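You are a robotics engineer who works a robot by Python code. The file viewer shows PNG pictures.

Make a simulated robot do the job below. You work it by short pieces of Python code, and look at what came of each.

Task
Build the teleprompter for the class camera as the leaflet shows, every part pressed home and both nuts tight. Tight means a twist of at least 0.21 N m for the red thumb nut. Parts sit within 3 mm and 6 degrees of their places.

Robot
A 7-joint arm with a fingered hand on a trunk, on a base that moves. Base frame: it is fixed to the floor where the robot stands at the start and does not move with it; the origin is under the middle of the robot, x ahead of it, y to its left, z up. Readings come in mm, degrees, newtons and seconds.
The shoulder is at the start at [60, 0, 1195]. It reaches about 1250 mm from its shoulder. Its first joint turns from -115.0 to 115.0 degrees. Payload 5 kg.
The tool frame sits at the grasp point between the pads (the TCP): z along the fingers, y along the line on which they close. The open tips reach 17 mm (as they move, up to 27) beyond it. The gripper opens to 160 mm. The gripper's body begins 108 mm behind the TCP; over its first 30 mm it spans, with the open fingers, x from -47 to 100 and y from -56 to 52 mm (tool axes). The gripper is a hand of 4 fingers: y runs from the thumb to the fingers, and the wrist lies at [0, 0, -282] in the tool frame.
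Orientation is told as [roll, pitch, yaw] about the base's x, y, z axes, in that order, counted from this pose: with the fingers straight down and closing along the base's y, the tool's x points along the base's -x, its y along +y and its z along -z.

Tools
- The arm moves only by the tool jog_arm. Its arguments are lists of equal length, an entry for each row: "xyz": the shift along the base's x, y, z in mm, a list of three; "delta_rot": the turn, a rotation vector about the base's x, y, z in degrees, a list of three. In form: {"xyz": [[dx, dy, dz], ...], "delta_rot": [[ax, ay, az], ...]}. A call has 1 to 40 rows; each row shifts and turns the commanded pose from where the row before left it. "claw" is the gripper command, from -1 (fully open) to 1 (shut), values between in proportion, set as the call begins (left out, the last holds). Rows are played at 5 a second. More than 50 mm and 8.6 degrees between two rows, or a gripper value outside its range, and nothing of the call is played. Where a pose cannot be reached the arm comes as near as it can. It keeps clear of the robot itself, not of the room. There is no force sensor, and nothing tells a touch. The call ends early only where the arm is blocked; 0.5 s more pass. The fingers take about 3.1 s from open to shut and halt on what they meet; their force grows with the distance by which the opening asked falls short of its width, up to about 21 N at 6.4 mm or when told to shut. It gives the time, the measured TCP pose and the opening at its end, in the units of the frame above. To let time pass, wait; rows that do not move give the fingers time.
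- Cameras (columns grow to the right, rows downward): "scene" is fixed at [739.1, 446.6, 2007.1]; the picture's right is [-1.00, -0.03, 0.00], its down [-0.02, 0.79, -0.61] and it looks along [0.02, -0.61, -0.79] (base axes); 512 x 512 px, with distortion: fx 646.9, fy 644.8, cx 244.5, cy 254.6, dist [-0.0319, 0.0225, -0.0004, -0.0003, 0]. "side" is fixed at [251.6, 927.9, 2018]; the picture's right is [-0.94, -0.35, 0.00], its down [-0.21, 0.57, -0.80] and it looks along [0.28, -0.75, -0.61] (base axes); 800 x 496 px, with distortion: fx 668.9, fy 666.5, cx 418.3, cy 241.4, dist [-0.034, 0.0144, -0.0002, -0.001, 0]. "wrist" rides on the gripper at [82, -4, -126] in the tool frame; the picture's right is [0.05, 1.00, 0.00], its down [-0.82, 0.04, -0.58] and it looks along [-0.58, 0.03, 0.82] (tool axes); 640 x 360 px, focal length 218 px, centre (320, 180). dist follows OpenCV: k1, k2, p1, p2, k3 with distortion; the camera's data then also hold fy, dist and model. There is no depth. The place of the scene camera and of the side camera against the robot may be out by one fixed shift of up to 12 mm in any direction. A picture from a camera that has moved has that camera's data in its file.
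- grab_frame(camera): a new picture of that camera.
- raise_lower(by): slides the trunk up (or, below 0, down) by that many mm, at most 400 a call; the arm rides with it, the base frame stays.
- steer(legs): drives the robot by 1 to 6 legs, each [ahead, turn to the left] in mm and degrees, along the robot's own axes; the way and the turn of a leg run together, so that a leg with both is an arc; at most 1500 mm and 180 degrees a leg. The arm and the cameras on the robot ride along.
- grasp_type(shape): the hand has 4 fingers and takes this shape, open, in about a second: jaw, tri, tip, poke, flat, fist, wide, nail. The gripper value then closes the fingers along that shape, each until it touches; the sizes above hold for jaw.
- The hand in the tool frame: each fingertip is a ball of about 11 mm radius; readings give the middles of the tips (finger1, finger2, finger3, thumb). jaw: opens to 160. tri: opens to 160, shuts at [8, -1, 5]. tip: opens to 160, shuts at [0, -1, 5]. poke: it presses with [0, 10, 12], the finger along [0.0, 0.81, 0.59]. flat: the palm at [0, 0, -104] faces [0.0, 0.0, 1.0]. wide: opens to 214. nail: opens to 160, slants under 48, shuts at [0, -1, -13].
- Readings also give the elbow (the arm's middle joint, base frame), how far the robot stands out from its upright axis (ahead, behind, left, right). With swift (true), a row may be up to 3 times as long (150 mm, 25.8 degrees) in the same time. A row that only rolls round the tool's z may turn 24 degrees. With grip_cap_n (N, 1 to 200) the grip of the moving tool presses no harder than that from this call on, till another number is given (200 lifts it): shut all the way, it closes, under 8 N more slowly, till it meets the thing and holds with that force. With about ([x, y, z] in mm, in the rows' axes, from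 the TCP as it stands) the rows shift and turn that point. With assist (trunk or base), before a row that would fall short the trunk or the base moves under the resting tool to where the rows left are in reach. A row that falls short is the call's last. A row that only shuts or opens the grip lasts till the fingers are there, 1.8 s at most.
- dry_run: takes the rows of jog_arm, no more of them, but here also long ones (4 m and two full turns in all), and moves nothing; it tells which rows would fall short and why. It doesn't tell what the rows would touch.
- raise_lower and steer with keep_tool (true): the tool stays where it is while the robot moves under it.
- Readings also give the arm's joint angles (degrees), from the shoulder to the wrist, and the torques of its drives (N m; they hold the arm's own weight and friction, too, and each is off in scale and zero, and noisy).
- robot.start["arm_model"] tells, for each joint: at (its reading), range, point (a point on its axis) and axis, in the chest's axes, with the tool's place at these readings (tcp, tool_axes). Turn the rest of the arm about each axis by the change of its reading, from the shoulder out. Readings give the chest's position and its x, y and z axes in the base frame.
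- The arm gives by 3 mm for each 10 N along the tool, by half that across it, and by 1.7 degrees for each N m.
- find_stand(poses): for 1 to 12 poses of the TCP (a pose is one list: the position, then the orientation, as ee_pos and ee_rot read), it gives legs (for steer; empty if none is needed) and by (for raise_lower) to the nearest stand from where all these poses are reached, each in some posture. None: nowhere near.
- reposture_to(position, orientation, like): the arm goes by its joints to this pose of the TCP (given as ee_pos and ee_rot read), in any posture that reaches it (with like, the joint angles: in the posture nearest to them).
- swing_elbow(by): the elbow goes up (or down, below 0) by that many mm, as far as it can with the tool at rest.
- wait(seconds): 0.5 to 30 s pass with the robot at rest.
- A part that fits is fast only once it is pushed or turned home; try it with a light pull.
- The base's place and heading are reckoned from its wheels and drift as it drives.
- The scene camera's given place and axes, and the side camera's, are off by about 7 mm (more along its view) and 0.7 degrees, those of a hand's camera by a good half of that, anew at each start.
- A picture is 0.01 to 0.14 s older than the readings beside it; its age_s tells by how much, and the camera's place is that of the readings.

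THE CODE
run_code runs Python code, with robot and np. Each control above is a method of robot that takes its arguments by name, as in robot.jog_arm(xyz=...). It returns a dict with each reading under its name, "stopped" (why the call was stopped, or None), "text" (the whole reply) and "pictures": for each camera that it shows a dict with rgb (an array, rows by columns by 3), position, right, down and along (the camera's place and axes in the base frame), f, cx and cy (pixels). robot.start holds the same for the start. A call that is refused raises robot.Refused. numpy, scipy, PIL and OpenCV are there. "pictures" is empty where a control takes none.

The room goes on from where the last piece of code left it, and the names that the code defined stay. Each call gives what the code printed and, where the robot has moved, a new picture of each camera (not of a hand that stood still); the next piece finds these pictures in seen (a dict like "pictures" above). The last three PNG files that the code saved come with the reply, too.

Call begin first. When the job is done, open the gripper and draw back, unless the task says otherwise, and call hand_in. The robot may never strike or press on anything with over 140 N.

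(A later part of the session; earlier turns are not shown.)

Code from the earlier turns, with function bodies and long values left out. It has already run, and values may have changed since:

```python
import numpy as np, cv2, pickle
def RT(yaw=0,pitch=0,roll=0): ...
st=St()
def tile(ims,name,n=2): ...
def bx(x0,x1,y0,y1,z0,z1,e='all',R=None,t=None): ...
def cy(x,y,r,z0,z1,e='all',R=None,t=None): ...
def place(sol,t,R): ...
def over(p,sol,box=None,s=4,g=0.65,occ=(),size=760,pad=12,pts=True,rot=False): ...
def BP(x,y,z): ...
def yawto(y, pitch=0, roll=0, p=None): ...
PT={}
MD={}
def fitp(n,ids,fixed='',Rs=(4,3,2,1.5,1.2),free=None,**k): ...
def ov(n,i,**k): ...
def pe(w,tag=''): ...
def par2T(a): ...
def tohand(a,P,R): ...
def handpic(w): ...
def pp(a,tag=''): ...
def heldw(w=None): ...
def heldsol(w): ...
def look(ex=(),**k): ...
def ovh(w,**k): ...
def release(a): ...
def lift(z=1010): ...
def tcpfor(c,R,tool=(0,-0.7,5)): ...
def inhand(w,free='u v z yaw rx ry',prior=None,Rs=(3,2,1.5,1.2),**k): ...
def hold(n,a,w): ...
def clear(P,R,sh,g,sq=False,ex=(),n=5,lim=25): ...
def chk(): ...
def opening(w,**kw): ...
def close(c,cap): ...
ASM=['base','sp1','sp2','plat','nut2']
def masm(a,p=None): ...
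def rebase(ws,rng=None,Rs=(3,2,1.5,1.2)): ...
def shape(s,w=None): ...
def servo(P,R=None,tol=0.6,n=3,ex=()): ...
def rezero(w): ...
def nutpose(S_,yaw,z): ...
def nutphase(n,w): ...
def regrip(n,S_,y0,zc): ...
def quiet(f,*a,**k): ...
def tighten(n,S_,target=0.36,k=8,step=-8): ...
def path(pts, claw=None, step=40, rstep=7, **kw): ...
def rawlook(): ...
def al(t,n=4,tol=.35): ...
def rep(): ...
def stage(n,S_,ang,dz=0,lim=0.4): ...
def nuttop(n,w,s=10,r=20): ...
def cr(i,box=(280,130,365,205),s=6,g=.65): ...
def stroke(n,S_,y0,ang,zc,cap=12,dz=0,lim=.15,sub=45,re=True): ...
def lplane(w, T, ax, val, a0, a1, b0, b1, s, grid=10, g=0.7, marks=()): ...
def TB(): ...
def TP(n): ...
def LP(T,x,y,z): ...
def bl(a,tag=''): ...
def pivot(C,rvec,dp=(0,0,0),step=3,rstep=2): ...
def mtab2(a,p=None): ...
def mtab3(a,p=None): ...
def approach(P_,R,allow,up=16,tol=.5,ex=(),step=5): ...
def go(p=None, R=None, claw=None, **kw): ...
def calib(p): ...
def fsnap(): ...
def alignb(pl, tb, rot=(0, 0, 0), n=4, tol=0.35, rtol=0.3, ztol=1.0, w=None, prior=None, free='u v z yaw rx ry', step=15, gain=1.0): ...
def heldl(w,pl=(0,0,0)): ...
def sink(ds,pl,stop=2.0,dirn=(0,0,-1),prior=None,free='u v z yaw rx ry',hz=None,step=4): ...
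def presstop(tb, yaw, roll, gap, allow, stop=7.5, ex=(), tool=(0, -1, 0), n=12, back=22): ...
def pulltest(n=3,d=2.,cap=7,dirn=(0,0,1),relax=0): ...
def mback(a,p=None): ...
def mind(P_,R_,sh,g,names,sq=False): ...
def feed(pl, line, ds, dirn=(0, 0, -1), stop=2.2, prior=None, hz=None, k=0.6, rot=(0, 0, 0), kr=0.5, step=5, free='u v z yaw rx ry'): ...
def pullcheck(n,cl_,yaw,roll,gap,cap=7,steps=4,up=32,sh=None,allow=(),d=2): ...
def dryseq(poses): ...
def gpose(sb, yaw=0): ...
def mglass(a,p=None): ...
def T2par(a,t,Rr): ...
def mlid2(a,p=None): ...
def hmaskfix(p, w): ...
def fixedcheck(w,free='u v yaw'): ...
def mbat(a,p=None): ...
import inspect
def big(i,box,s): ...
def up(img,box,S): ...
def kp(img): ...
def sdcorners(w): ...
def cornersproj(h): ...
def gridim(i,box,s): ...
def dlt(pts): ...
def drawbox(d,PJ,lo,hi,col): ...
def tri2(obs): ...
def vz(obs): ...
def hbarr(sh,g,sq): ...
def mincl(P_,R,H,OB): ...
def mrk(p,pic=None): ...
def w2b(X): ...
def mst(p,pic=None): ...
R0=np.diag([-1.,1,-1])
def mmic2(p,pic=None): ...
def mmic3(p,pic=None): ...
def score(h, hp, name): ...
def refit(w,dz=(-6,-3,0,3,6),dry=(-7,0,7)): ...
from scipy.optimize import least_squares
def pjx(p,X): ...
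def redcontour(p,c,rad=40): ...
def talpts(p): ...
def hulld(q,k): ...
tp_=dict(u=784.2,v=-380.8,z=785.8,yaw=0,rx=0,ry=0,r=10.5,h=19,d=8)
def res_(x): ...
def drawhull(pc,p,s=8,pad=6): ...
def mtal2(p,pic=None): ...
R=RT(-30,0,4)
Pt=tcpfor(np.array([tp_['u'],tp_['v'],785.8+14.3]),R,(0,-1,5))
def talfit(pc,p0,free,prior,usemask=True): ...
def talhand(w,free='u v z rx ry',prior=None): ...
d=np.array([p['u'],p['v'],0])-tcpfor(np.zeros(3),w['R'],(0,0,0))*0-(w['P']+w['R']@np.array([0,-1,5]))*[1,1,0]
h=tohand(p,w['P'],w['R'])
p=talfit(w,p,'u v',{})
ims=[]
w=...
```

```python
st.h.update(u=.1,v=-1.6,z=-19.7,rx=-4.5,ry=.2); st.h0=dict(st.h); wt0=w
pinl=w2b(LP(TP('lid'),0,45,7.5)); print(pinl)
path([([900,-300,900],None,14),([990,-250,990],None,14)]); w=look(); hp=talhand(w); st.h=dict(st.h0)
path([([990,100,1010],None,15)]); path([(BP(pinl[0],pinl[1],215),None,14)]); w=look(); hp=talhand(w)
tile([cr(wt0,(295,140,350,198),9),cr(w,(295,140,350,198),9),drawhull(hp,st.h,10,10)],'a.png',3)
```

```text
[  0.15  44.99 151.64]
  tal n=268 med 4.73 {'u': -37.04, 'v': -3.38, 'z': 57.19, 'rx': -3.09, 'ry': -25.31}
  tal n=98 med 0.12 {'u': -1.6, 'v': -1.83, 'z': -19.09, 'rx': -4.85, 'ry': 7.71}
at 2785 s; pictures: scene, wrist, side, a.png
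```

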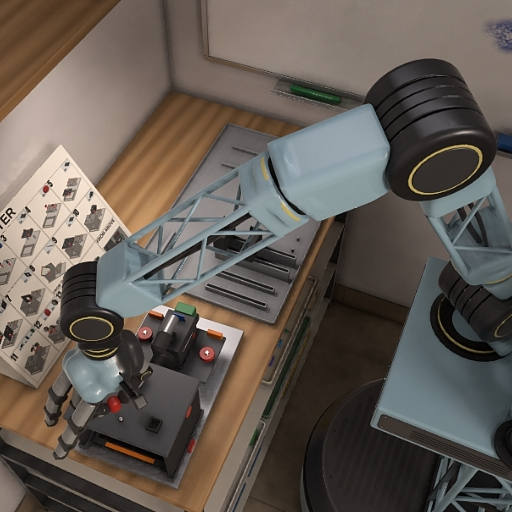

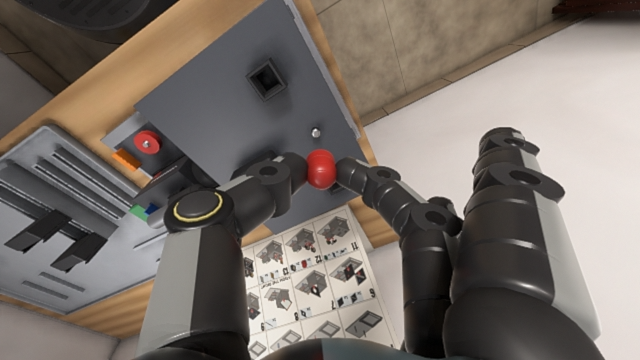

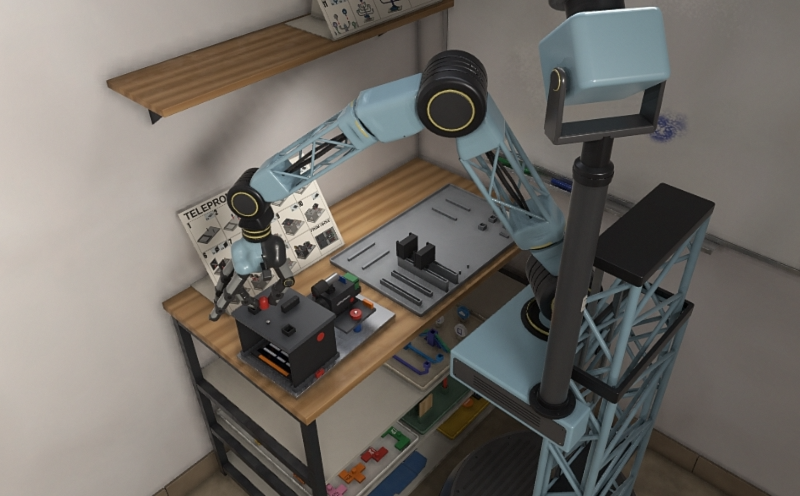

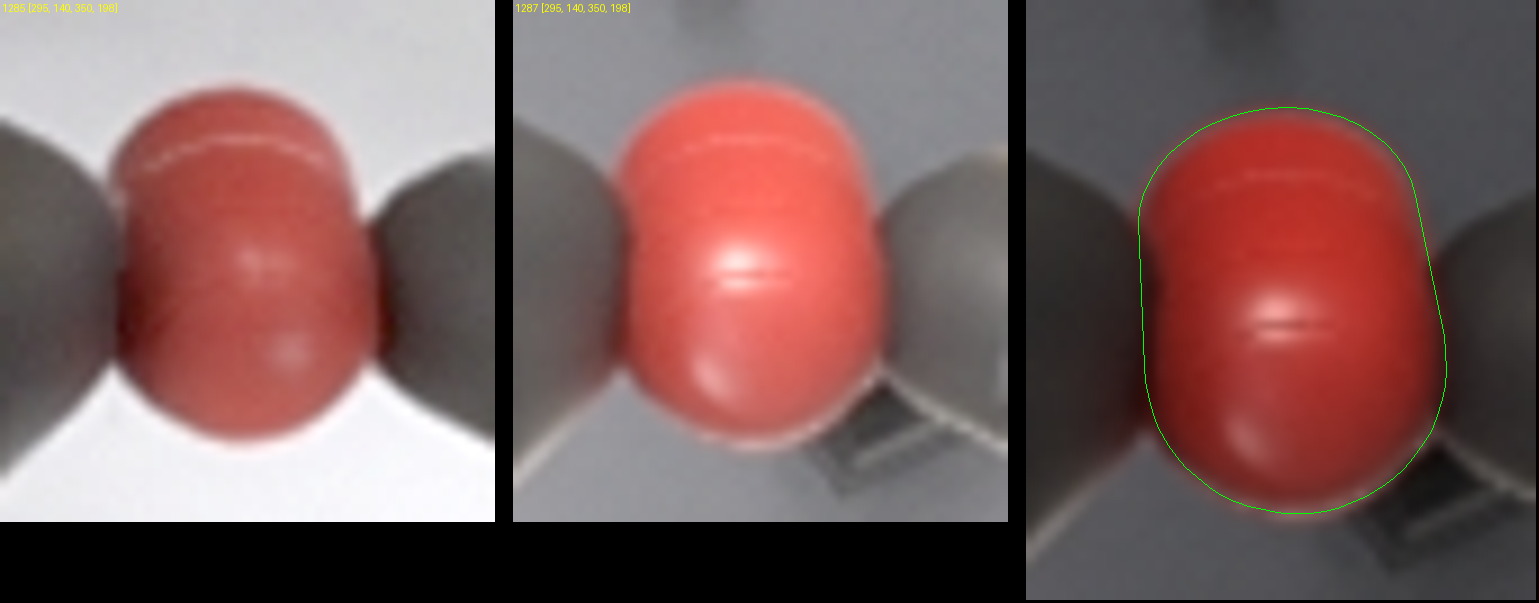

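```python
st.h=dict(st.h0); inhand_real=inhand
def inhand(*a,**k): return st.h
rott=(0,0,-3.5)
w=alignb((0,0,0),pinl+[0,0,12],rot=rott,n=2,step=10,tol=.5,rtol=.5); st.allow={'lid'}
w=alignb((0,0,0),pinl+[0,0,2.5],rot=rott,n=4,w=w,step=5,tol=.4,rtol=.5); pe(w)
w=feed((0,0,0),pinl,[1.3]*9,stop=1.8,rot=rott,kr=.3)
tile([cr(wt0,(295,140,350,198),9),cr(w,(295,140,350,198),9)],'a.png',3)
```

```text
ab 1288 e [ -4.28   1.36 -31.23] r [ 0.44  0.08 -0.01] hz -19.7 17.8
  ab 1289 e [ 0.92  0.87 -0.78] r [-0.02 -0.21 -0.06] hz -19.7 17.8
  ab 1290 e [ 0.85 -0.06  0.18] r [-0.01 -0.17 -0.05] hz -19.7 17.8
  ab 1290 e [ 0.85 -0.06 -9.32] r [-0.01 -0.17 -0.05] hz -19.7 17.8
  ab 1291 e [-0.74  0.29  0.59] r [-0.   -0.26  0.02] hz -19.7 17.8
  ab 1292 e [-0.8  -0.03  1.03] r [ 0.03 -0.23  0.02] hz -19.7 17.8
  ab 1293 e [-0.12 -0.04 -0.19] r [-0.18  0.29  0.02] hz -19.7 17.8
 1293 P [886.37 354.23 968.62] ypr [-29.69  -0.35   4.81] P-cp [ 4.14 -1.72 -1.03] read-P [-1.29  1.53  1.08] gap 17.8
1294 pt [  0.5  45.4 153.7] rot [ 0.2 -0.2 -3.5] give [0.3 0.3 0.7] hz -19.7 17.8 [-32.74 -13.27]
1295 pt [ -0.3  45.3 152.4] rot [ 0.2 -0.2 -3.5] give [-0.4  0.5  0.6] hz -19.7 17.8 [-33.74 -13.52]
1296 pt [  0.1  45.  150.5] rot [-0.2 -0.1 -3.5] give [-0.1  0.5  0.1] hz -19.7 18.0 [-33.26 -13.33]
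1297 pt [ -0.4  45.4 149.7] rot [-0.2 -0.1 -3.5] give [-0.7  0.9  0.5] hz -19.7 18.0 [-33.22 -13.87]
1298 pt [ -0.1  44.9 149.4] rot [-0.1 -0.1 -3.5] give [-0.7  0.6  1.6] hz -19.7 18.0 [-33.21 -13.24]
1299 pt [  0.6  44.5 146.9] rot [-0.2 -0.1 -3.5] give [-0.1  0.2  0.4] hz -19.7 18.0 [-32.87 -12.55]
1300 pt [  0.7  45.  146. ] rot [-0.2 -0.  -3.6] give [0.2 0.4 0.8] hz -19.7 18.0 [-32.47 -13.18]
1301 pt [  0.6  45.1 145.1] rot [-0.2 -0.1 -3.6] give [0.4 0.6 1.2] hz -19.7 18.0 [-32.64 -12.77]
1302 pt [ -0.4  44.9 145.2] rot [-0.2 -0.  -3.4] give [-0.3  0.4  2.5] hz -19.7 18.0 [-30.33 -10.91]
at 2800 s; pictures: scene, wrist, side, a.png
```

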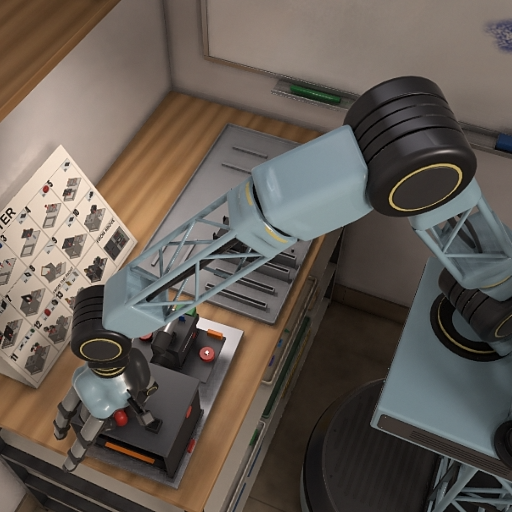

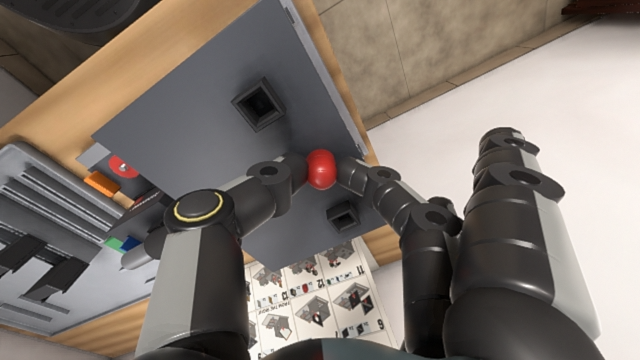

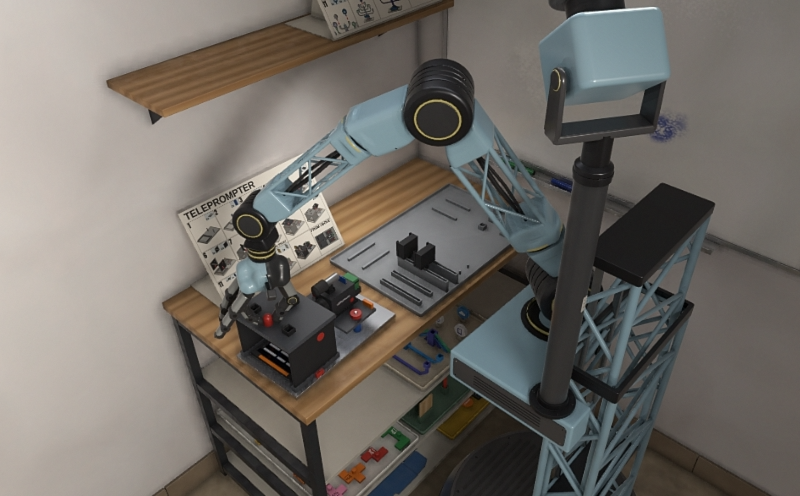

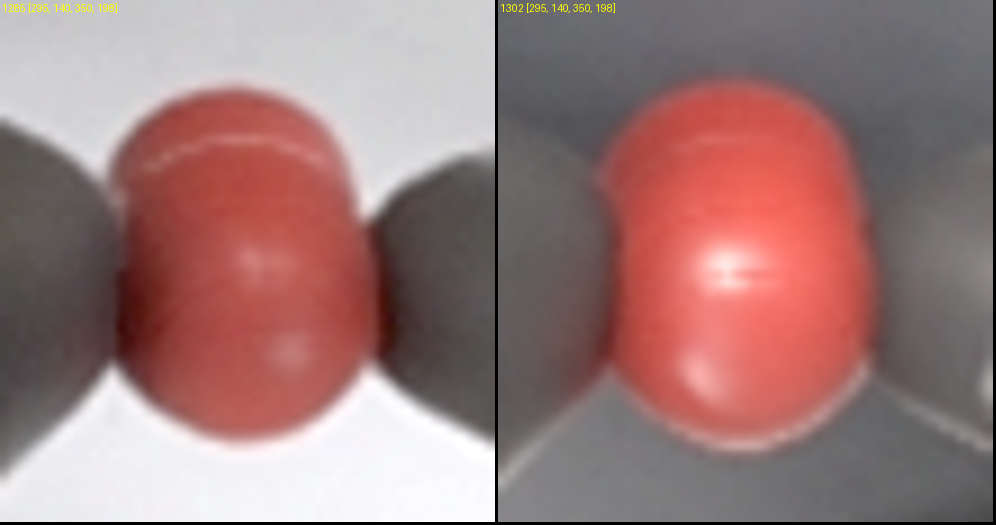

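```python
inhand=inhand_real
go(st.cp+[0,0,1.5],step=3); w=look(); a=heldw(w); opening(32,grip_cap_n=200); release(a); ASM.append('tally'); st.allow={'tally','lid'}
go(st.cp+[0,0,35],step=8); w=look(['tally']); p=talfit(w,PT['tally'],'u v z',dict(u=.3,v=.3),usemask=False); print(bl(p))
st.cp=w['P'].copy(); go(st.cp+[0,0,12]); st.allow={'tally'}
w=presstop((pinl[0],pinl[1],144.3+26.5-2),-33.5,4.5,3,{'tally'},stop=6,ex=['tally'],tool=(0,-1.3,0),n=12)
```

```text
tal n=138 med 0.22 {'u': 882.67, 'v': 355.74, 'z': 947.09}
 local [ -3.54  46.85 152.56] rot [-0.18 -0.05 -3.44]
(array([ -3.54,  46.85, 152.56]), array([-0.18, -0.05, -3.44]))
  servo 1305 [  0.27  -0.36 -15.93] [ 0.27  0.18 -0.39]
  servo 1306 [-0.67 -0.14  0.66] [-0.13  0.03  0.21]
  servo 1307 [ 0.68 -0.02 -0.22] [-0.13  0.09  0.17]
1309 P [886.78 355.52 984.81] give 0.4 tips [-0.2  7.9  5.9] [ 0.3 -8.5  4.3] tq [-32.39 -14.02]
1310 P [887.11 355.65 982.77] give 0.1 tips [-0.2  7.9  5.9] [ 0.3 -8.5  4.3] tq [-32.77 -13.83]
1311 P [886.98 355.32 982.64] give 1.7 tips [-0.2  7.9  5.9] [-0.5 -7.9  3.5] tq [-30.77 -13.71]
1312 P [887.22 355.51 982.77] give 3.5 tips [-0.2  7.9  5.9] [-0.2 -8.6  3.3] tq [-30.13 -13.61]
1313 P [887.09 355.28 982.48] give 4.9 tips [-0.2  7.9  5.9] [-0.1 -8.3  3.8] tq [-27.37 -12.9 ]
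1314 P [886.93 354.83 982.19] give 6.3 tips [-0.2  7.9  5.9] [-0.4 -7.1  3.1] tq [-24.48 -11.27]
at 2822 s; pictures: scene, wrist, side
```

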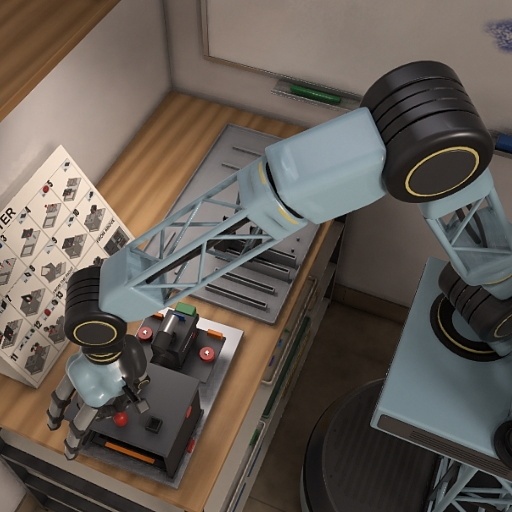

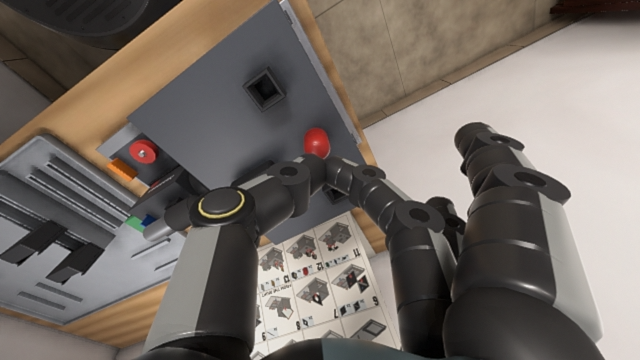

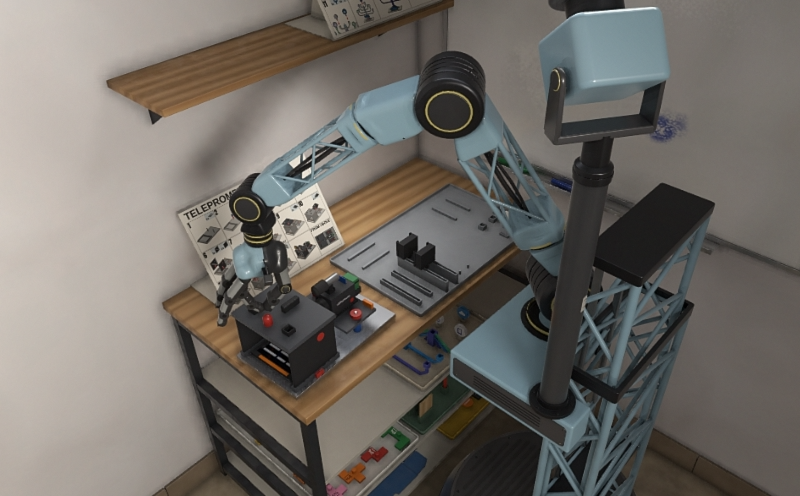

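```python
opening(32,grip_cap_n=200); w=look(['tally']); ws=[w]
yawto(-110,0,0,BP(0,55,205)); ws.append(look(['tally']))
yawto(20,0,0,BP(-40,35,205)); ws.append(look(['tally']))
def talmulti(ws,p0,free='u v z r'):
    ob=[(x,redcontour(x,pjx(x,talpts(p0)).mean(0),30)) for x in ws]; ks=free.split()
    s=least_squares(lambda x:np.concatenate([hulld(pjx(pc,talpts(dict(p0,**dict(zip(ks,x))))),k) for pc,k in ob]),[p0[k] for k in ks],loss='soft_l1',f_scale=.3); return dict(p0,**dict(zip(ks,s.x)))
PT['tally'].update(rx=0,ry=0); p=talmulti(ws,PT['tally']); print(bl(p),p['r']); PT['tally'].update(u=p['u'],v=p['v'],z=p['z'])
ims=[drawhull(x,p,8,8) for x in ws]
R=RT(-30,0,4); Pt=tcpfor(np.array([p['u'],p['v'],PT['lid']['z']+15]),R,(0,-1,5))
yawto(-30,0,4,Pt+[0,0,40]); w=approach(Pt,R,{'tally','lid'},up=20,ex=['tally'])
close(0,8); w=look(['tally']); e0=w['P']-st.cp; ims.append(drawhull(w,PT['tally'],8,8))
for i in range(3):
    go(st.cp+[0,0,1.3],step=3); w=look(['tally']); g=w['P']-st.cp-e0; print(g.round(1),st.tq[[1,3]],st.tips[[1,3],2])
    if g[2]<-2.2: break
ims.append(drawhull(w,PT['tally'],8,8)); tile(ims,'a.png',5)
```

```text
local [ -0.31  45.15 145.15] rot [ 0.    0.   -3.44]
(array([ -0.31,  45.15, 145.15]), array([ 0.  ,  0.  , -3.44])) 11.35491423194316
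  servo 1318 [  0.6   -1.15 -19.67] [ 0.33 -0.04 -0.09]
  servo 1319 [-1.06  0.13 -0.33] [-0.01  0.12  0.15]
  servo 1320 [-0.17  0.22 -0.08] [0.   0.13 0.17]
 1322 P [886.8  354.91 959.53] ypr [-30.15  -0.14   3.99] P-cp [0.68 1.67 0.33] read-P [-0.94 -0.01  0.07] gap 32.0
miss [-0.47 -0.1  -0.8 ]
[ 0.1  0.2 -1.1] [-34.03 -14.35] [6.6 3.8]
[ 0.1  0.5 -1.8] [-35.78 -15.31] [6.  3.8]
[-0.2  0.7 -2.2] [-37.64 -16.29] [6.  5.4]
at 2845 s; pictures: scene, wrist, side, a.png
```

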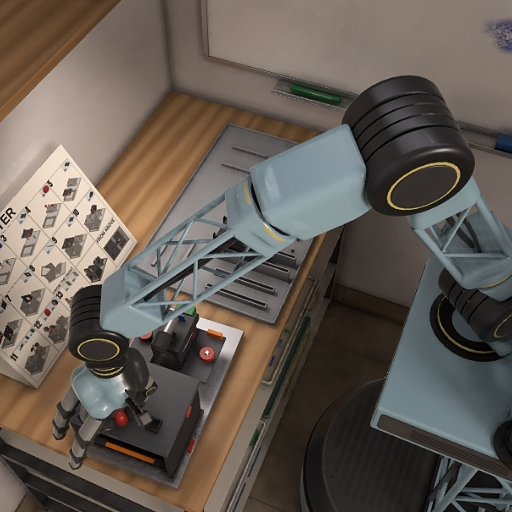

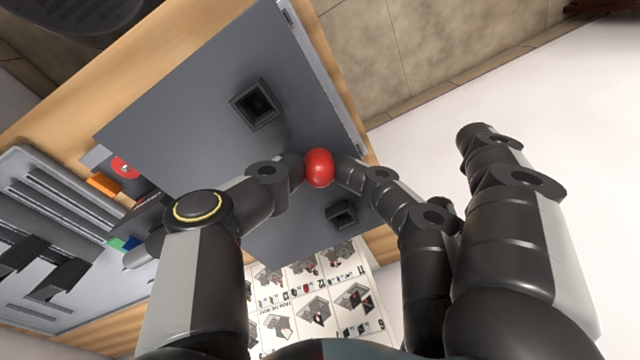

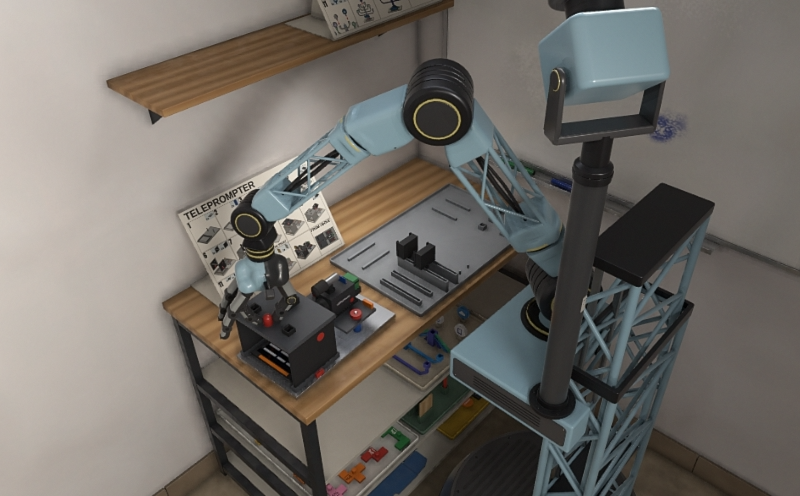

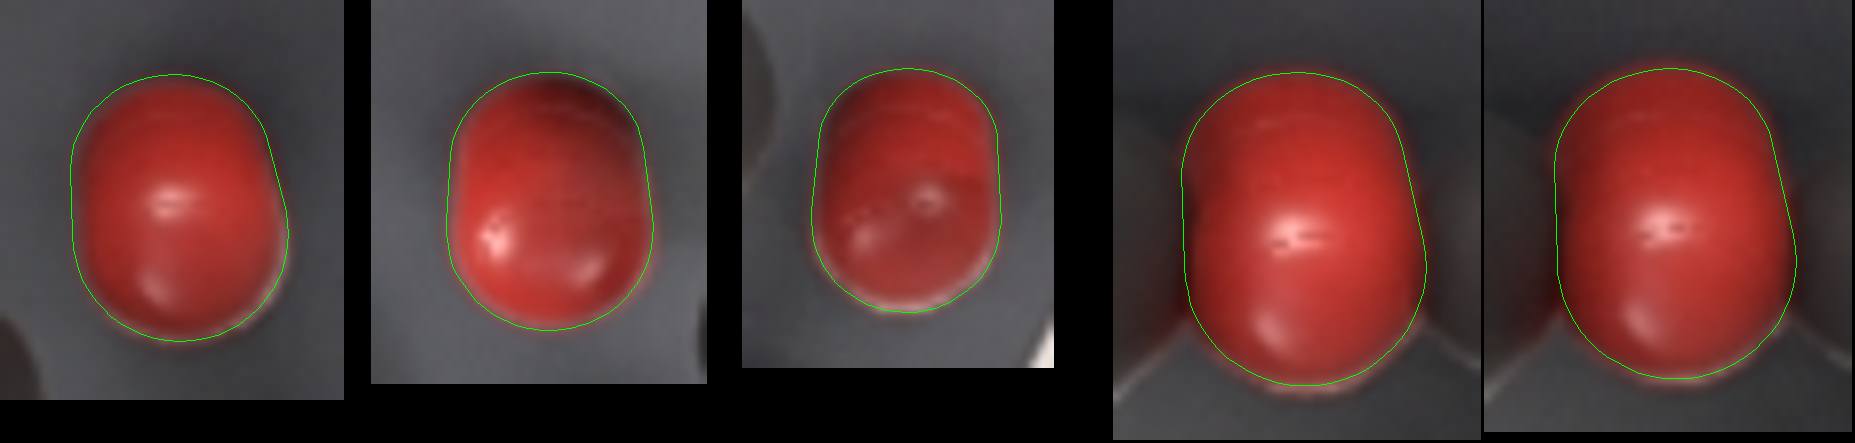

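```python
go(st.cp+[0,0,-3],step=3); opening(34,grip_cap_n=200); go(st.cp+[0,0,45],step=10); st.allow=set()
lift(1030); opening(30); yawto(-90,0,2,[927,-120,1000]); go([927,-150,925]); w=look(['led1']); st.cp=w['P'].copy(); ids=[w['id'],1202,1203,1204]
fitp('led1',ids,free='u v z yaw',Rs=(3,2,1.5,1.2)); T1=TP('led1')
for dz in [11,13,15]:
    for rol in [0,3]:
        R=RT(PT['led1']['yaw'],0,rol); Pl=tcpfor(LP(T1,0,-.5,-dz),R,(0,-1,5)); print(dz,rol,mind(Pl,R,'tip',30,['led1','led2']),mind(Pl,R,'tip',18,['led2'],sq=True))
```

```text
led1 fit n=484 med|e|=0.32 in=0.58: u 927.85(0.07), v -165.50(0.08), z 869.17(0.17), yaw -91.27(0.16)
11 0 {'led1': (np.float64(4.3), 'thumb-tip'), 'led2': (np.float64(10.4), 'thumb-1')} {'led2': (np.float64(14.0), 'thumb-1')}
11 3 {'led1': (np.float64(4.3), 'thumb-tip'), 'led2': (np.float64(8.1), 'thumb-1')} {'led2': (np.float64(11.7), 'thumb-1')}
13 0 {'led1': (np.float64(4.3), 'thumb-tip'), 'led2': (np.float64(9.3), 'thumb-1')} {'led2': (np.float64(12.7), 'thumb-1')}
13 3 {'led1': (np.float64(4.3), 'thumb-tip'), 'led2': (np.float64(6.7), 'thumb-1')} {'led2': (np.float64(10.4), 'thumb-1')}
15 0 {'led1': (np.float64(4.3), 'thumb-tip'), 'led2': (np.float64(7.9), 'thumb-1')} {'led2': (np.float64(11.6), 'thumb-1')}
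15 3 {'led1': (np.float64(4.3), 'thumb-tip'), 'led2': (np.float64(5.4), 'thumb-1')} {'led2': (np.float64(9.3), 'thumb-1')}
at 2855 s; pictures: scene, wrist, side
```

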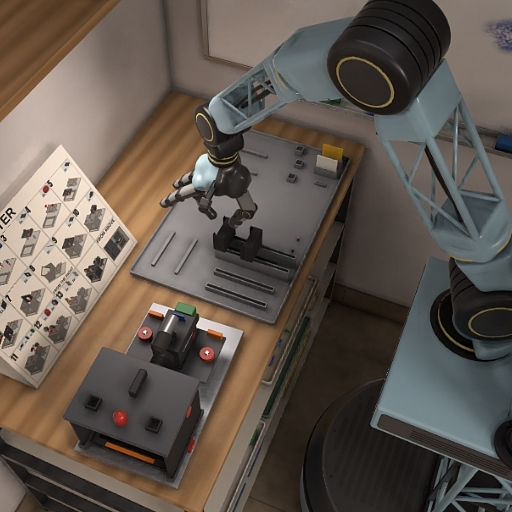

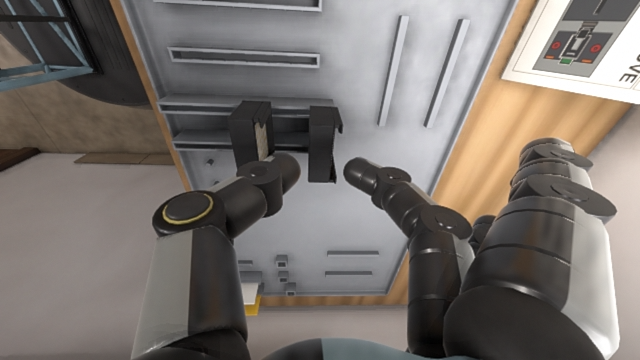

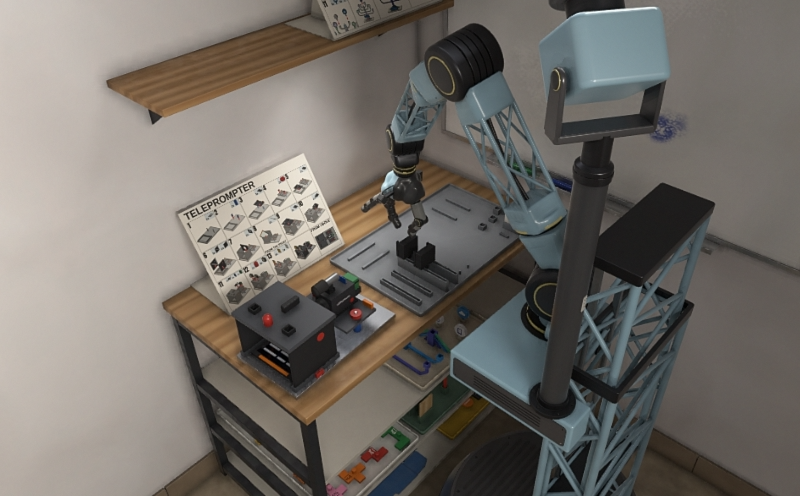

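```python
def mled2(p,pic=None):
    t,R=par2T(p); w_,h=p['w'],p['h']
    S_=[bx(-w_,w_,p['y0'],p['y1'],-h,0,e='all')]
    for s in (-1,1):
        a,b=sorted((s*(w_-p['b']),s*w_)); S_.append(bx(a,b,p['y3'],p['y2'],-h,p['dz'],e='all'))
        a,b=sorted((s*(w_-p['b2']),s*w_)); S_.append(bx(a,b,p['y1'],p['y3'],-h,p['dz'],e='t'))
    S_.append(bx(-w_+p['b'],w_-p['b'],p['y1'],p['y2'],-h,-h+p['bb'],e='tb'))
    S_.append(bx(-7,7,p['fy']-7,p['fy']+7,-65.7,-h,e=''))
    return place(S_,t,R)
for n in ['led1','led2']: MD[n]=mled2; PT[n].update(y3=14.2,b2=3,fy=-1.1,b=7.2,dz=-.5,bb=7)
PT['led1'].update(yaw=-89.5,rx=0,ry=0,u=927)
fitp('led1',ids,free='u v z yaw y0 y2 y3 b w h dz',Rs=(3,2,1.5,1.2),prior=dict(y0=1,y2=1,y3=1,b=1,w=.5,h=.5,dz=1))
tile([ov('led1',i,size=600,pad=6) for i in ids],'a.png',2)
```

```text
led1 fit n=603 med|e|=0.30 in=0.61: u 927.87(0.13), v -165.51(0.07), z 869.00(0.22), yaw -89.94(0.16), y0 -11.97(0.15), y2 16.02(0.16), y3 14.13(0.21), b 7.97(0.12), w 30.85(0.08), h 50.50(0.27), dz 0.06(0.35)
at 2855 s; pictures: a.png
```

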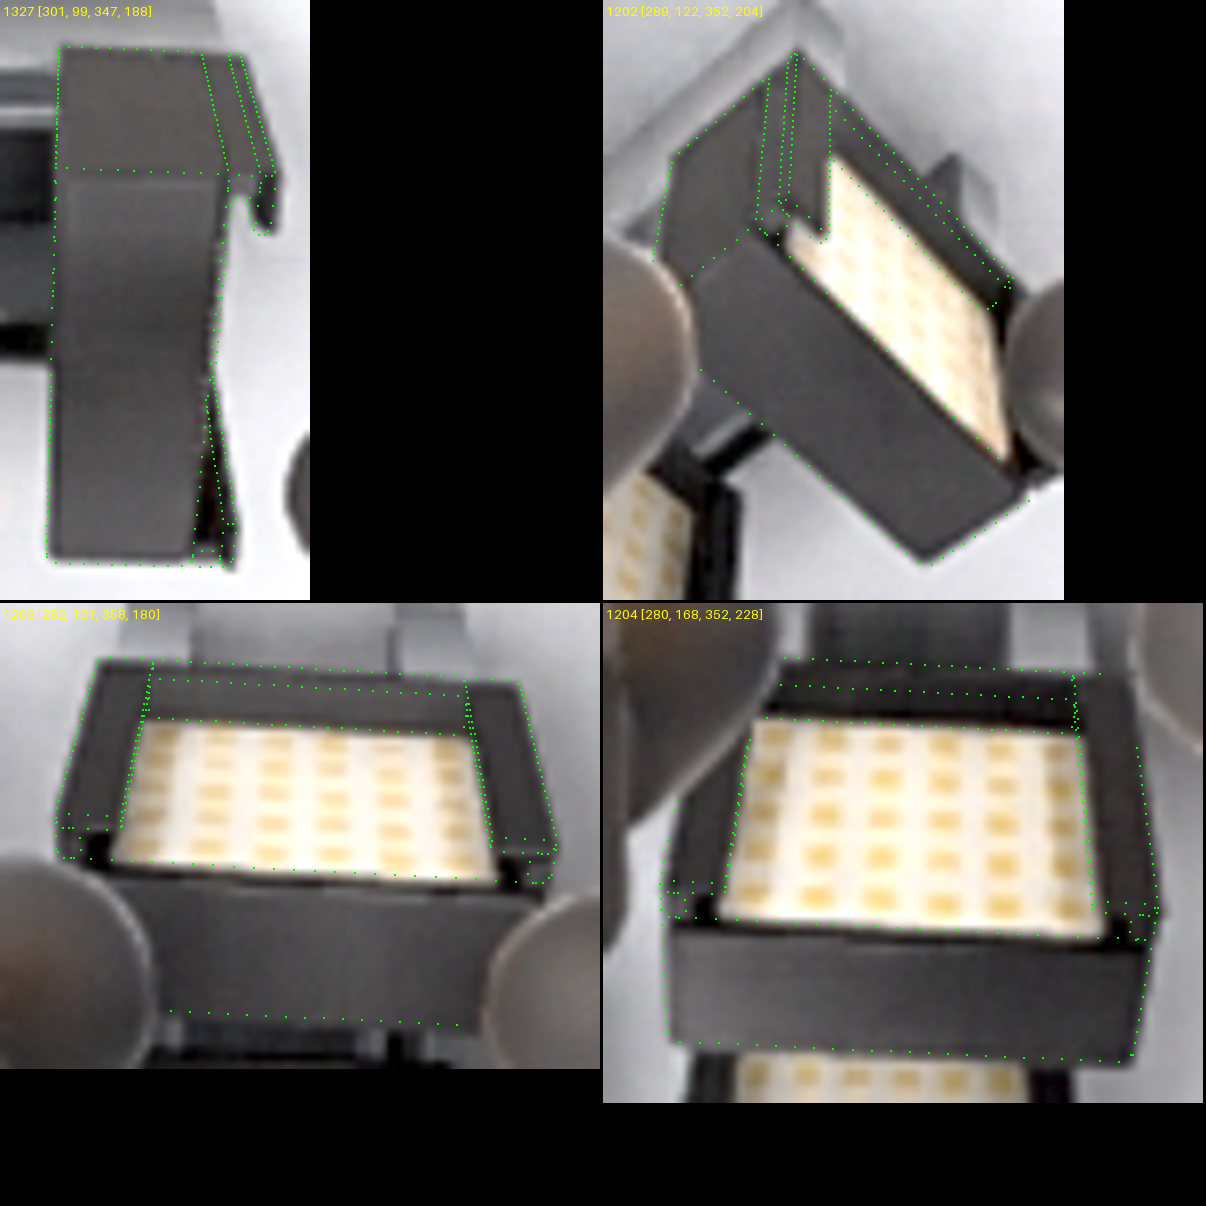

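```python
p=PT['led1']; p['u']-=1.85; p.update(y0=-10.1,y1=10.1,y2=17.85,y3=15.4,fy=0)
fitp('led1',ids,free='u v z yaw y1 y2 y3 b w h',Rs=(1.5,1.2,1.0),prior=dict(y1=.5,y2=1,y3=.5,b=1,w=.5,h=.5))
shp={k:PT['led1'][k] for k in ['w','y0','y1','y2','y3','h','b','b2','fy','dz','bb']}; PT['led2'].update(shp); PT['led2']['u']-=1.0
fitp('led2',ids,free='u v z yaw',Rs=(2,1.5,1.2))
T1=TP('led1'); R=RT(PT['led1']['yaw'],0,3); Pl=tcpfor(LP(T1,0,.3,-14),R,(0,-1,5)); st.yaw=PT['led1']['yaw']
w=approach(Pl,R,{'led1'},up=28); ids.append(w['id']); fitp('led1',ids[:1]+ids[-1:]+[1203],free='u v z yaw',Rs=(2,1.5,1.2))
close(0,6); close(0,18); w=look(['led1']); pe(w)
fitp('led1',[w['id']],free='u v z yaw rx',prior=dict(u=1,v=.3,z=.3,yaw=1,rx=2),Rs=(2,1.5,1.2)); hold('led1',PT['led1'],w); wl0=w
tile([ovh(w,size=700)],'a.png',1)
```

```text
led1 fit n=580 med|e|=0.26 in=0.62: u 926.01(0.10), v -165.58(0.08), z 867.98(0.22), yaw -89.89(0.16), y1 10.87(0.18), y2 17.68(0.17), y3 15.42(0.19), b 8.00(0.13), w 30.95(0.08), h 50.46(0.27)
led2 fit n=502 med|e|=0.29 in=0.61: u 858.31(0.12), v -163.03(0.08), z 868.65(0.20), yaw -90.91(0.25)
  servo 1328 [  1.04 -15.11 -37.  ] [ 0.45 -1.17  0.15]
  servo 1329 [-0.53 -1.7  -1.38] [-0.2   0.06 -0.01]
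  servo 1330 [ 0.31 -0.09  1.3 ] [-0.2   0.05  0.01]
 1332 P [ 926.85 -164.77  857.95] ypr [-89.95   0.2    3.13] P-cp [0.76 2.23 0.81] read-P [-0.21  0.43  0.15] gap 30.4
miss [ 0.2  -0.8   1.09]
led1 fit n=440 med|e|=0.25 in=0.65: u 926.07(0.05), v -165.53(0.07), z 868.47(0.17), yaw -89.63(0.13)
 1333 P [ 927.36 -164.97  857.69] ypr [-89.94   0.2    3.13] P-cp [1.27 2.04 0.56] read-P [-0.72  0.63  0.21] gap 18.1
led1 fit n=128 med|e|=0.30 in=0.55: u 926.08(0.07), v -165.51(0.16), z 868.49(0.23), yaw -90.12(0.14), rx -0.17(0.26)
in hand u 0.50 v -0.68 z 10.85 yaw -0.16 rx -3.13 ry -0.37
at 2865 s; pictures: scene, wrist, side, a.png
```

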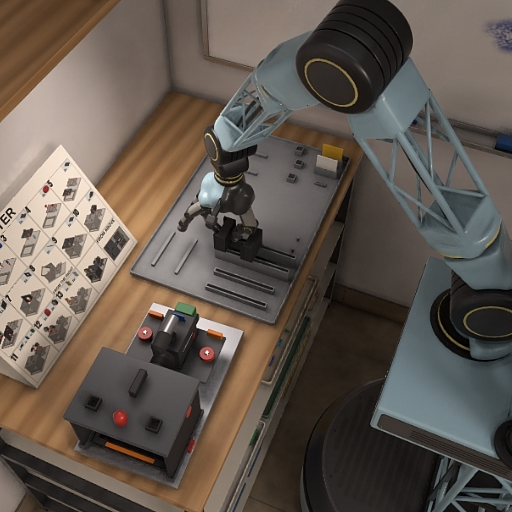

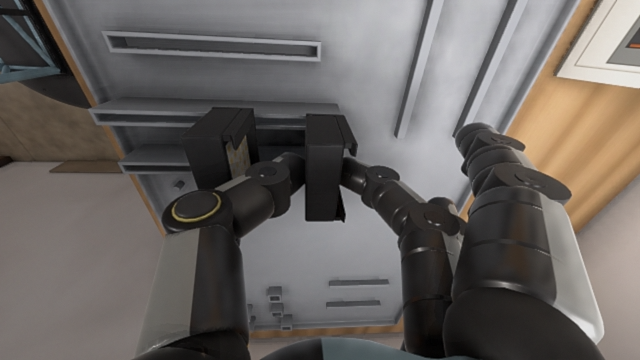

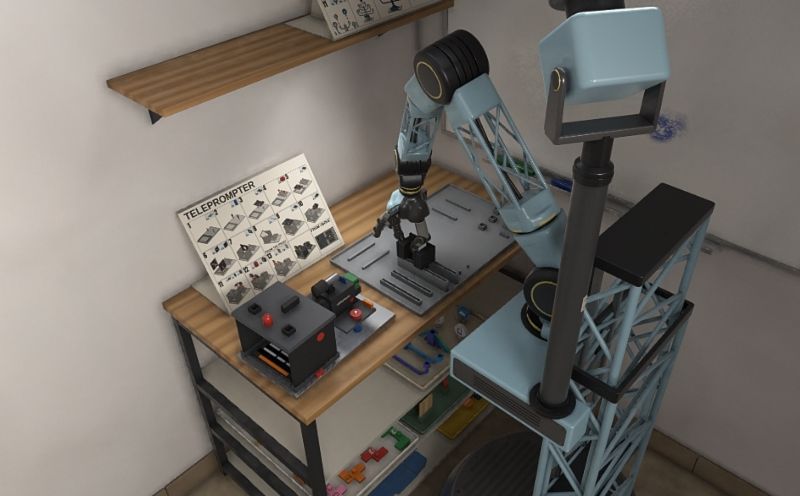

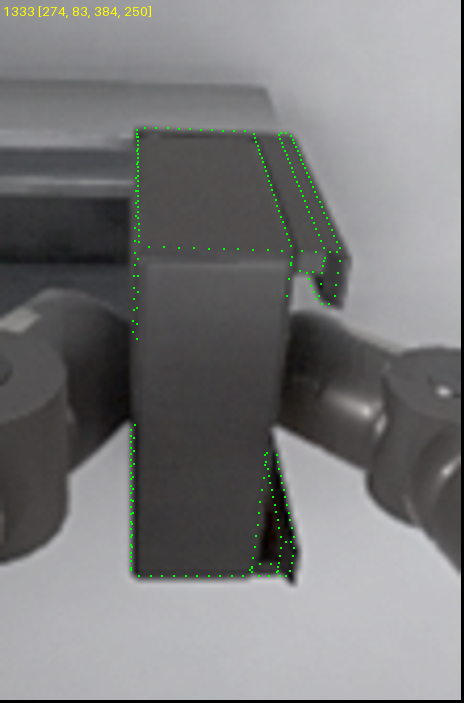

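```python
go(st.cp+[0,0,10],step=5); go(st.cp+[0,0,25],step=10); st.allow=set(); w=look(); inhand(w,Rs=(2,1.5,1.2)); st.h0=dict(st.h); wl0=w
skf=w2b(LP(TP('lid'),58.06,34.7,12.3)); skn=w2b(LP(TP('lid'),-58.06,34.7,12.3)); print(skf,skn); pll=(0,0,-65.7)
path([([970,-120,1060],RT(-60,0,3.3),15)]); path([([1000,200,1065],RT(-10,0,3.3),15)]); path([(BP(skf[0],skf[1],260),RT(3.4,0,3.3),12)]); st.yaw=3.4
w=look(); o=refit(w,dry=(-6,0,6))
tile([cr(wl0,(290,100,370,230),5),cr(w,(290,100,370,230),5)],'a.png',2)
```

```text
fit n=134 med|e|=0.31 in=0.56: u 0.46(0.20), v -0.63(0.10), z 10.87(0.24), yaw -0.16(0.14), rx -3.25(0.27), ry -0.46(0.28)
[ 58.19  34.61 156.44] [-57.93  34.78 156.44]
  refit 101 0.19 (6, 0) {'u': -0.8, 'v': -0.8, 'z': 17.9, 'yaw': 0.6, 'rx': -3.2, 'ry': 0.9}
  refit 92 0.23 (3, -6) {'u': -1.7, 'v': -0.9, 'z': 16.8, 'yaw': 0.6, 'rx': -3.1, 'ry': -1.6}
  refit 80 0.28 (0, 0) {'u': 0.1, 'v': -0.6, 'z': 12.3, 'yaw': 0.0, 'rx': -3.7, 'ry': -0.3}
at 2879 s; pictures: scene, wrist, side, a.png
```

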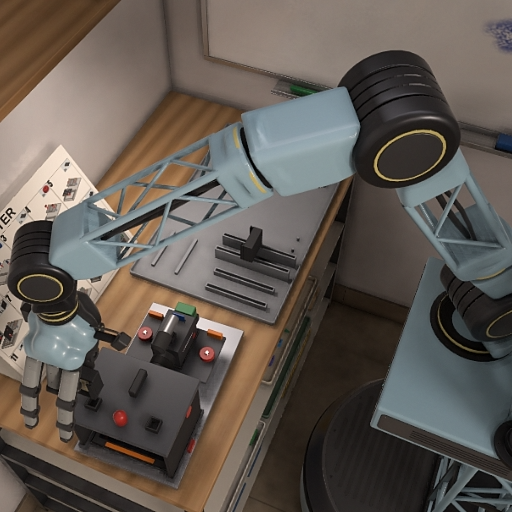

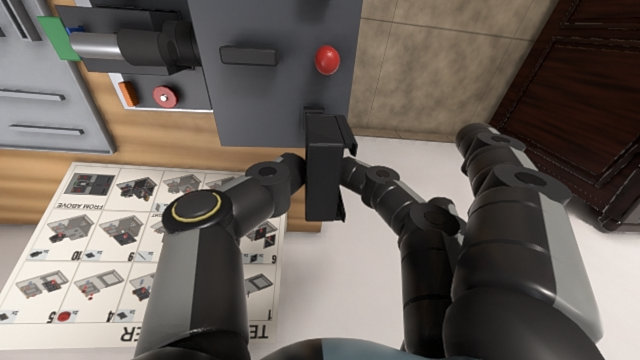

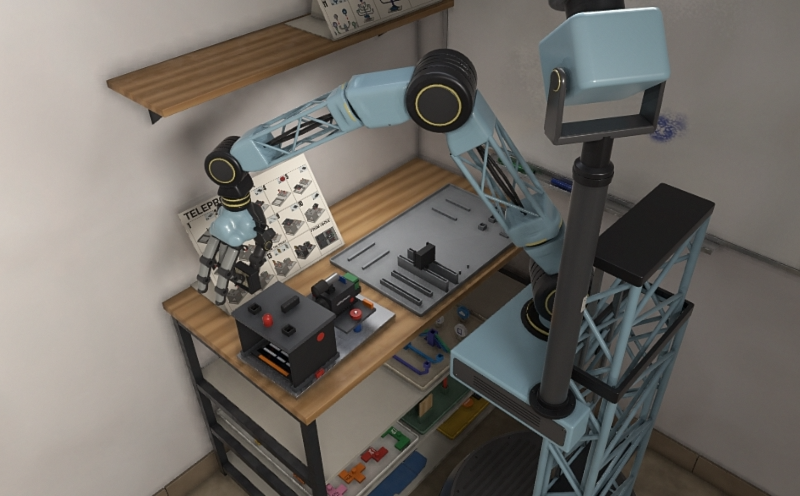

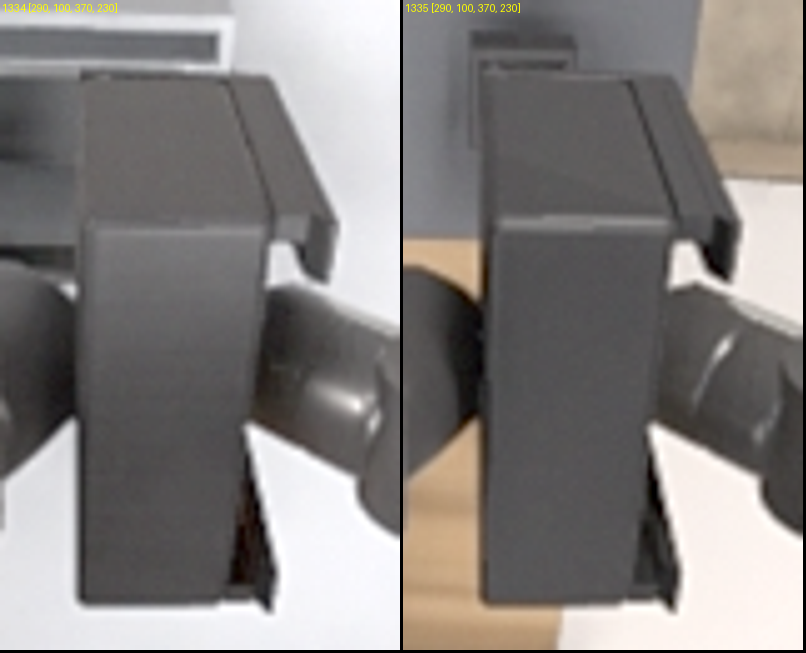

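```python
st.h=dict(st.h0); PRL=dict(u=.1,v=.2,z=.1,yaw=.2,rx=.3,ry=.1)
w=alignb(pll,skf+[0,0,15],rot=(0,0,-.08),n=2,prior=PRL,step=12,tol=.6,rtol=.5); st.allow={'lid'}
w=alignb(pll,skf+[0,0,2.5],rot=(0,0,-.08),n=4,w=w,prior=PRL,step=5,tol=.45,rtol=.5); pe(w); pp(st.h,'h')
a,b=fsnap(); SK=MD['lid'](PT['lid'])[4:5]
def withfoot(w):
    t,R=par2T(heldw(w)); return heldsol(w)+place([bx(-7,7,-7,7,-65.7,-50.4,e='all')],t,R)
tile([over(a,withfoot(w)+SK,size=600,pad=10,g='auto'),over(b,withfoot(w)+SK,size=600,pad=10,g='auto')],'a.png',2)
w=feed(pll,skf,[1.5]*11,stop=2.4,prior=PRL,rot=(0,0,-.08),k=.4,kr=.3)
```

```text
ab 1336 e [ -1.58  -1.89 -35.88] r [0.05 0.98 0.15] hz 10.9 18.2
  ab 1337 e [-0.02 -0.17  1.26] r [0.25 0.5  0.15] hz 10.9 18.2
  ab 1338 e [ 0.43  0.26 -0.56] r [-0.1  -0.14  0.13] hz 10.9 18.2
  ab 1338 e [  0.43   0.26 -13.06] r [-0.1  -0.14  0.13] hz 10.9 18.2
  ab 1339 e [-0.33  0.46  0.68] r [-0.1  -0.21  0.14] hz 10.9 18.2
  ab 1340 e [-0.38 -0.94  0.46] r [-0.12 -0.12 -0.32] hz 10.9 18.2
  ab 1341 e [ 0.    0.55 -0.04] r [ 0.4  -0.01  0.13] hz 10.9 18.1
  ab 1342 e [ 0.91 -0.27 -0.2 ] r [-0.08 -0.25  0.13] hz 10.9 18.1
 1342 P [ 943.73  348.74 1008.57] ypr [3.44 0.71 3.37] P-cp [-0.38  3.48  1.07] read-P [-0.24  0.75 -0.17] gap 18.1
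h u 0.46 v -0.72 z 10.87 yaw -0.15 rx -3.29 ry -0.46
1345 pt [ 58.   35.5 157.9] rot [ 0.1  0.2 -0.2] give [0.4 0.7 0.2] hz 10.9 18.1 [-36.36 -14.31]
1346 pt [ 58.9  35.  156.5] rot [ 0.2 -0.3  0.3] give [0.9 0.4 0.3] hz 10.9 18.1 [-36.95 -14.87]
1347 pt [ 59.   35.3 155. ] rot [ 0.3 -0.3  0.3] give [1.1 0.7 0.4] hz 10.9 18.1 [-36.38 -14.59]
1348 pt [ 58.   34.  153.5] rot [ 0.1  0.2 -0.2] give [ 0.9 -0.2  0.4] hz 10.9 18.1 [-36.48 -14.68]
1349 pt [ 57.9  35.3 151.9] rot [ 0.1  0.2 -0.2] give [0.8 0.8 0.2] hz 10.9 18.1 [-36.97 -14.51]
1350 pt [ 58.3  34.6 150.4] rot [ 0.1  0.3 -0.2] give [1.1 0.4 0.3] hz 10.9 18.1 [-36.76 -14.53]
1351 pt [ 59.2  34.5 149. ] rot [-0.2 -0.4 -0.2] give [1.5 0.5 0.4] hz 10.9 18.1 [-36.22 -14.76]
1352 pt [ 58.5  34.5 147.4] rot [-0.2 -0.5 -0.2] give [1.  0.6 0.2] hz 10.9 18.1 [-36.22 -14.56]
1353 pt [ 58.2  34.3 145.8] rot [0.1 0.3 0.2] give [1.4 0.1 0.2] hz 10.9 18.1 [-36.89 -14.27]
1354 pt [ 57.7  34.3 144.6] rot [0.1 0.2 0.2] give [ 0.9 -0.   0.4] hz 10.9 18.1 [-36.61 -13.7 ]
1355 pt [ 58.2  34.4 143.6] rot [-0. -0. -0.] give [1.  0.  0.9] hz 10.9 18.2 [-35.03 -13.65]
at 2898 s; pictures: scene, wrist, side, a.png
```

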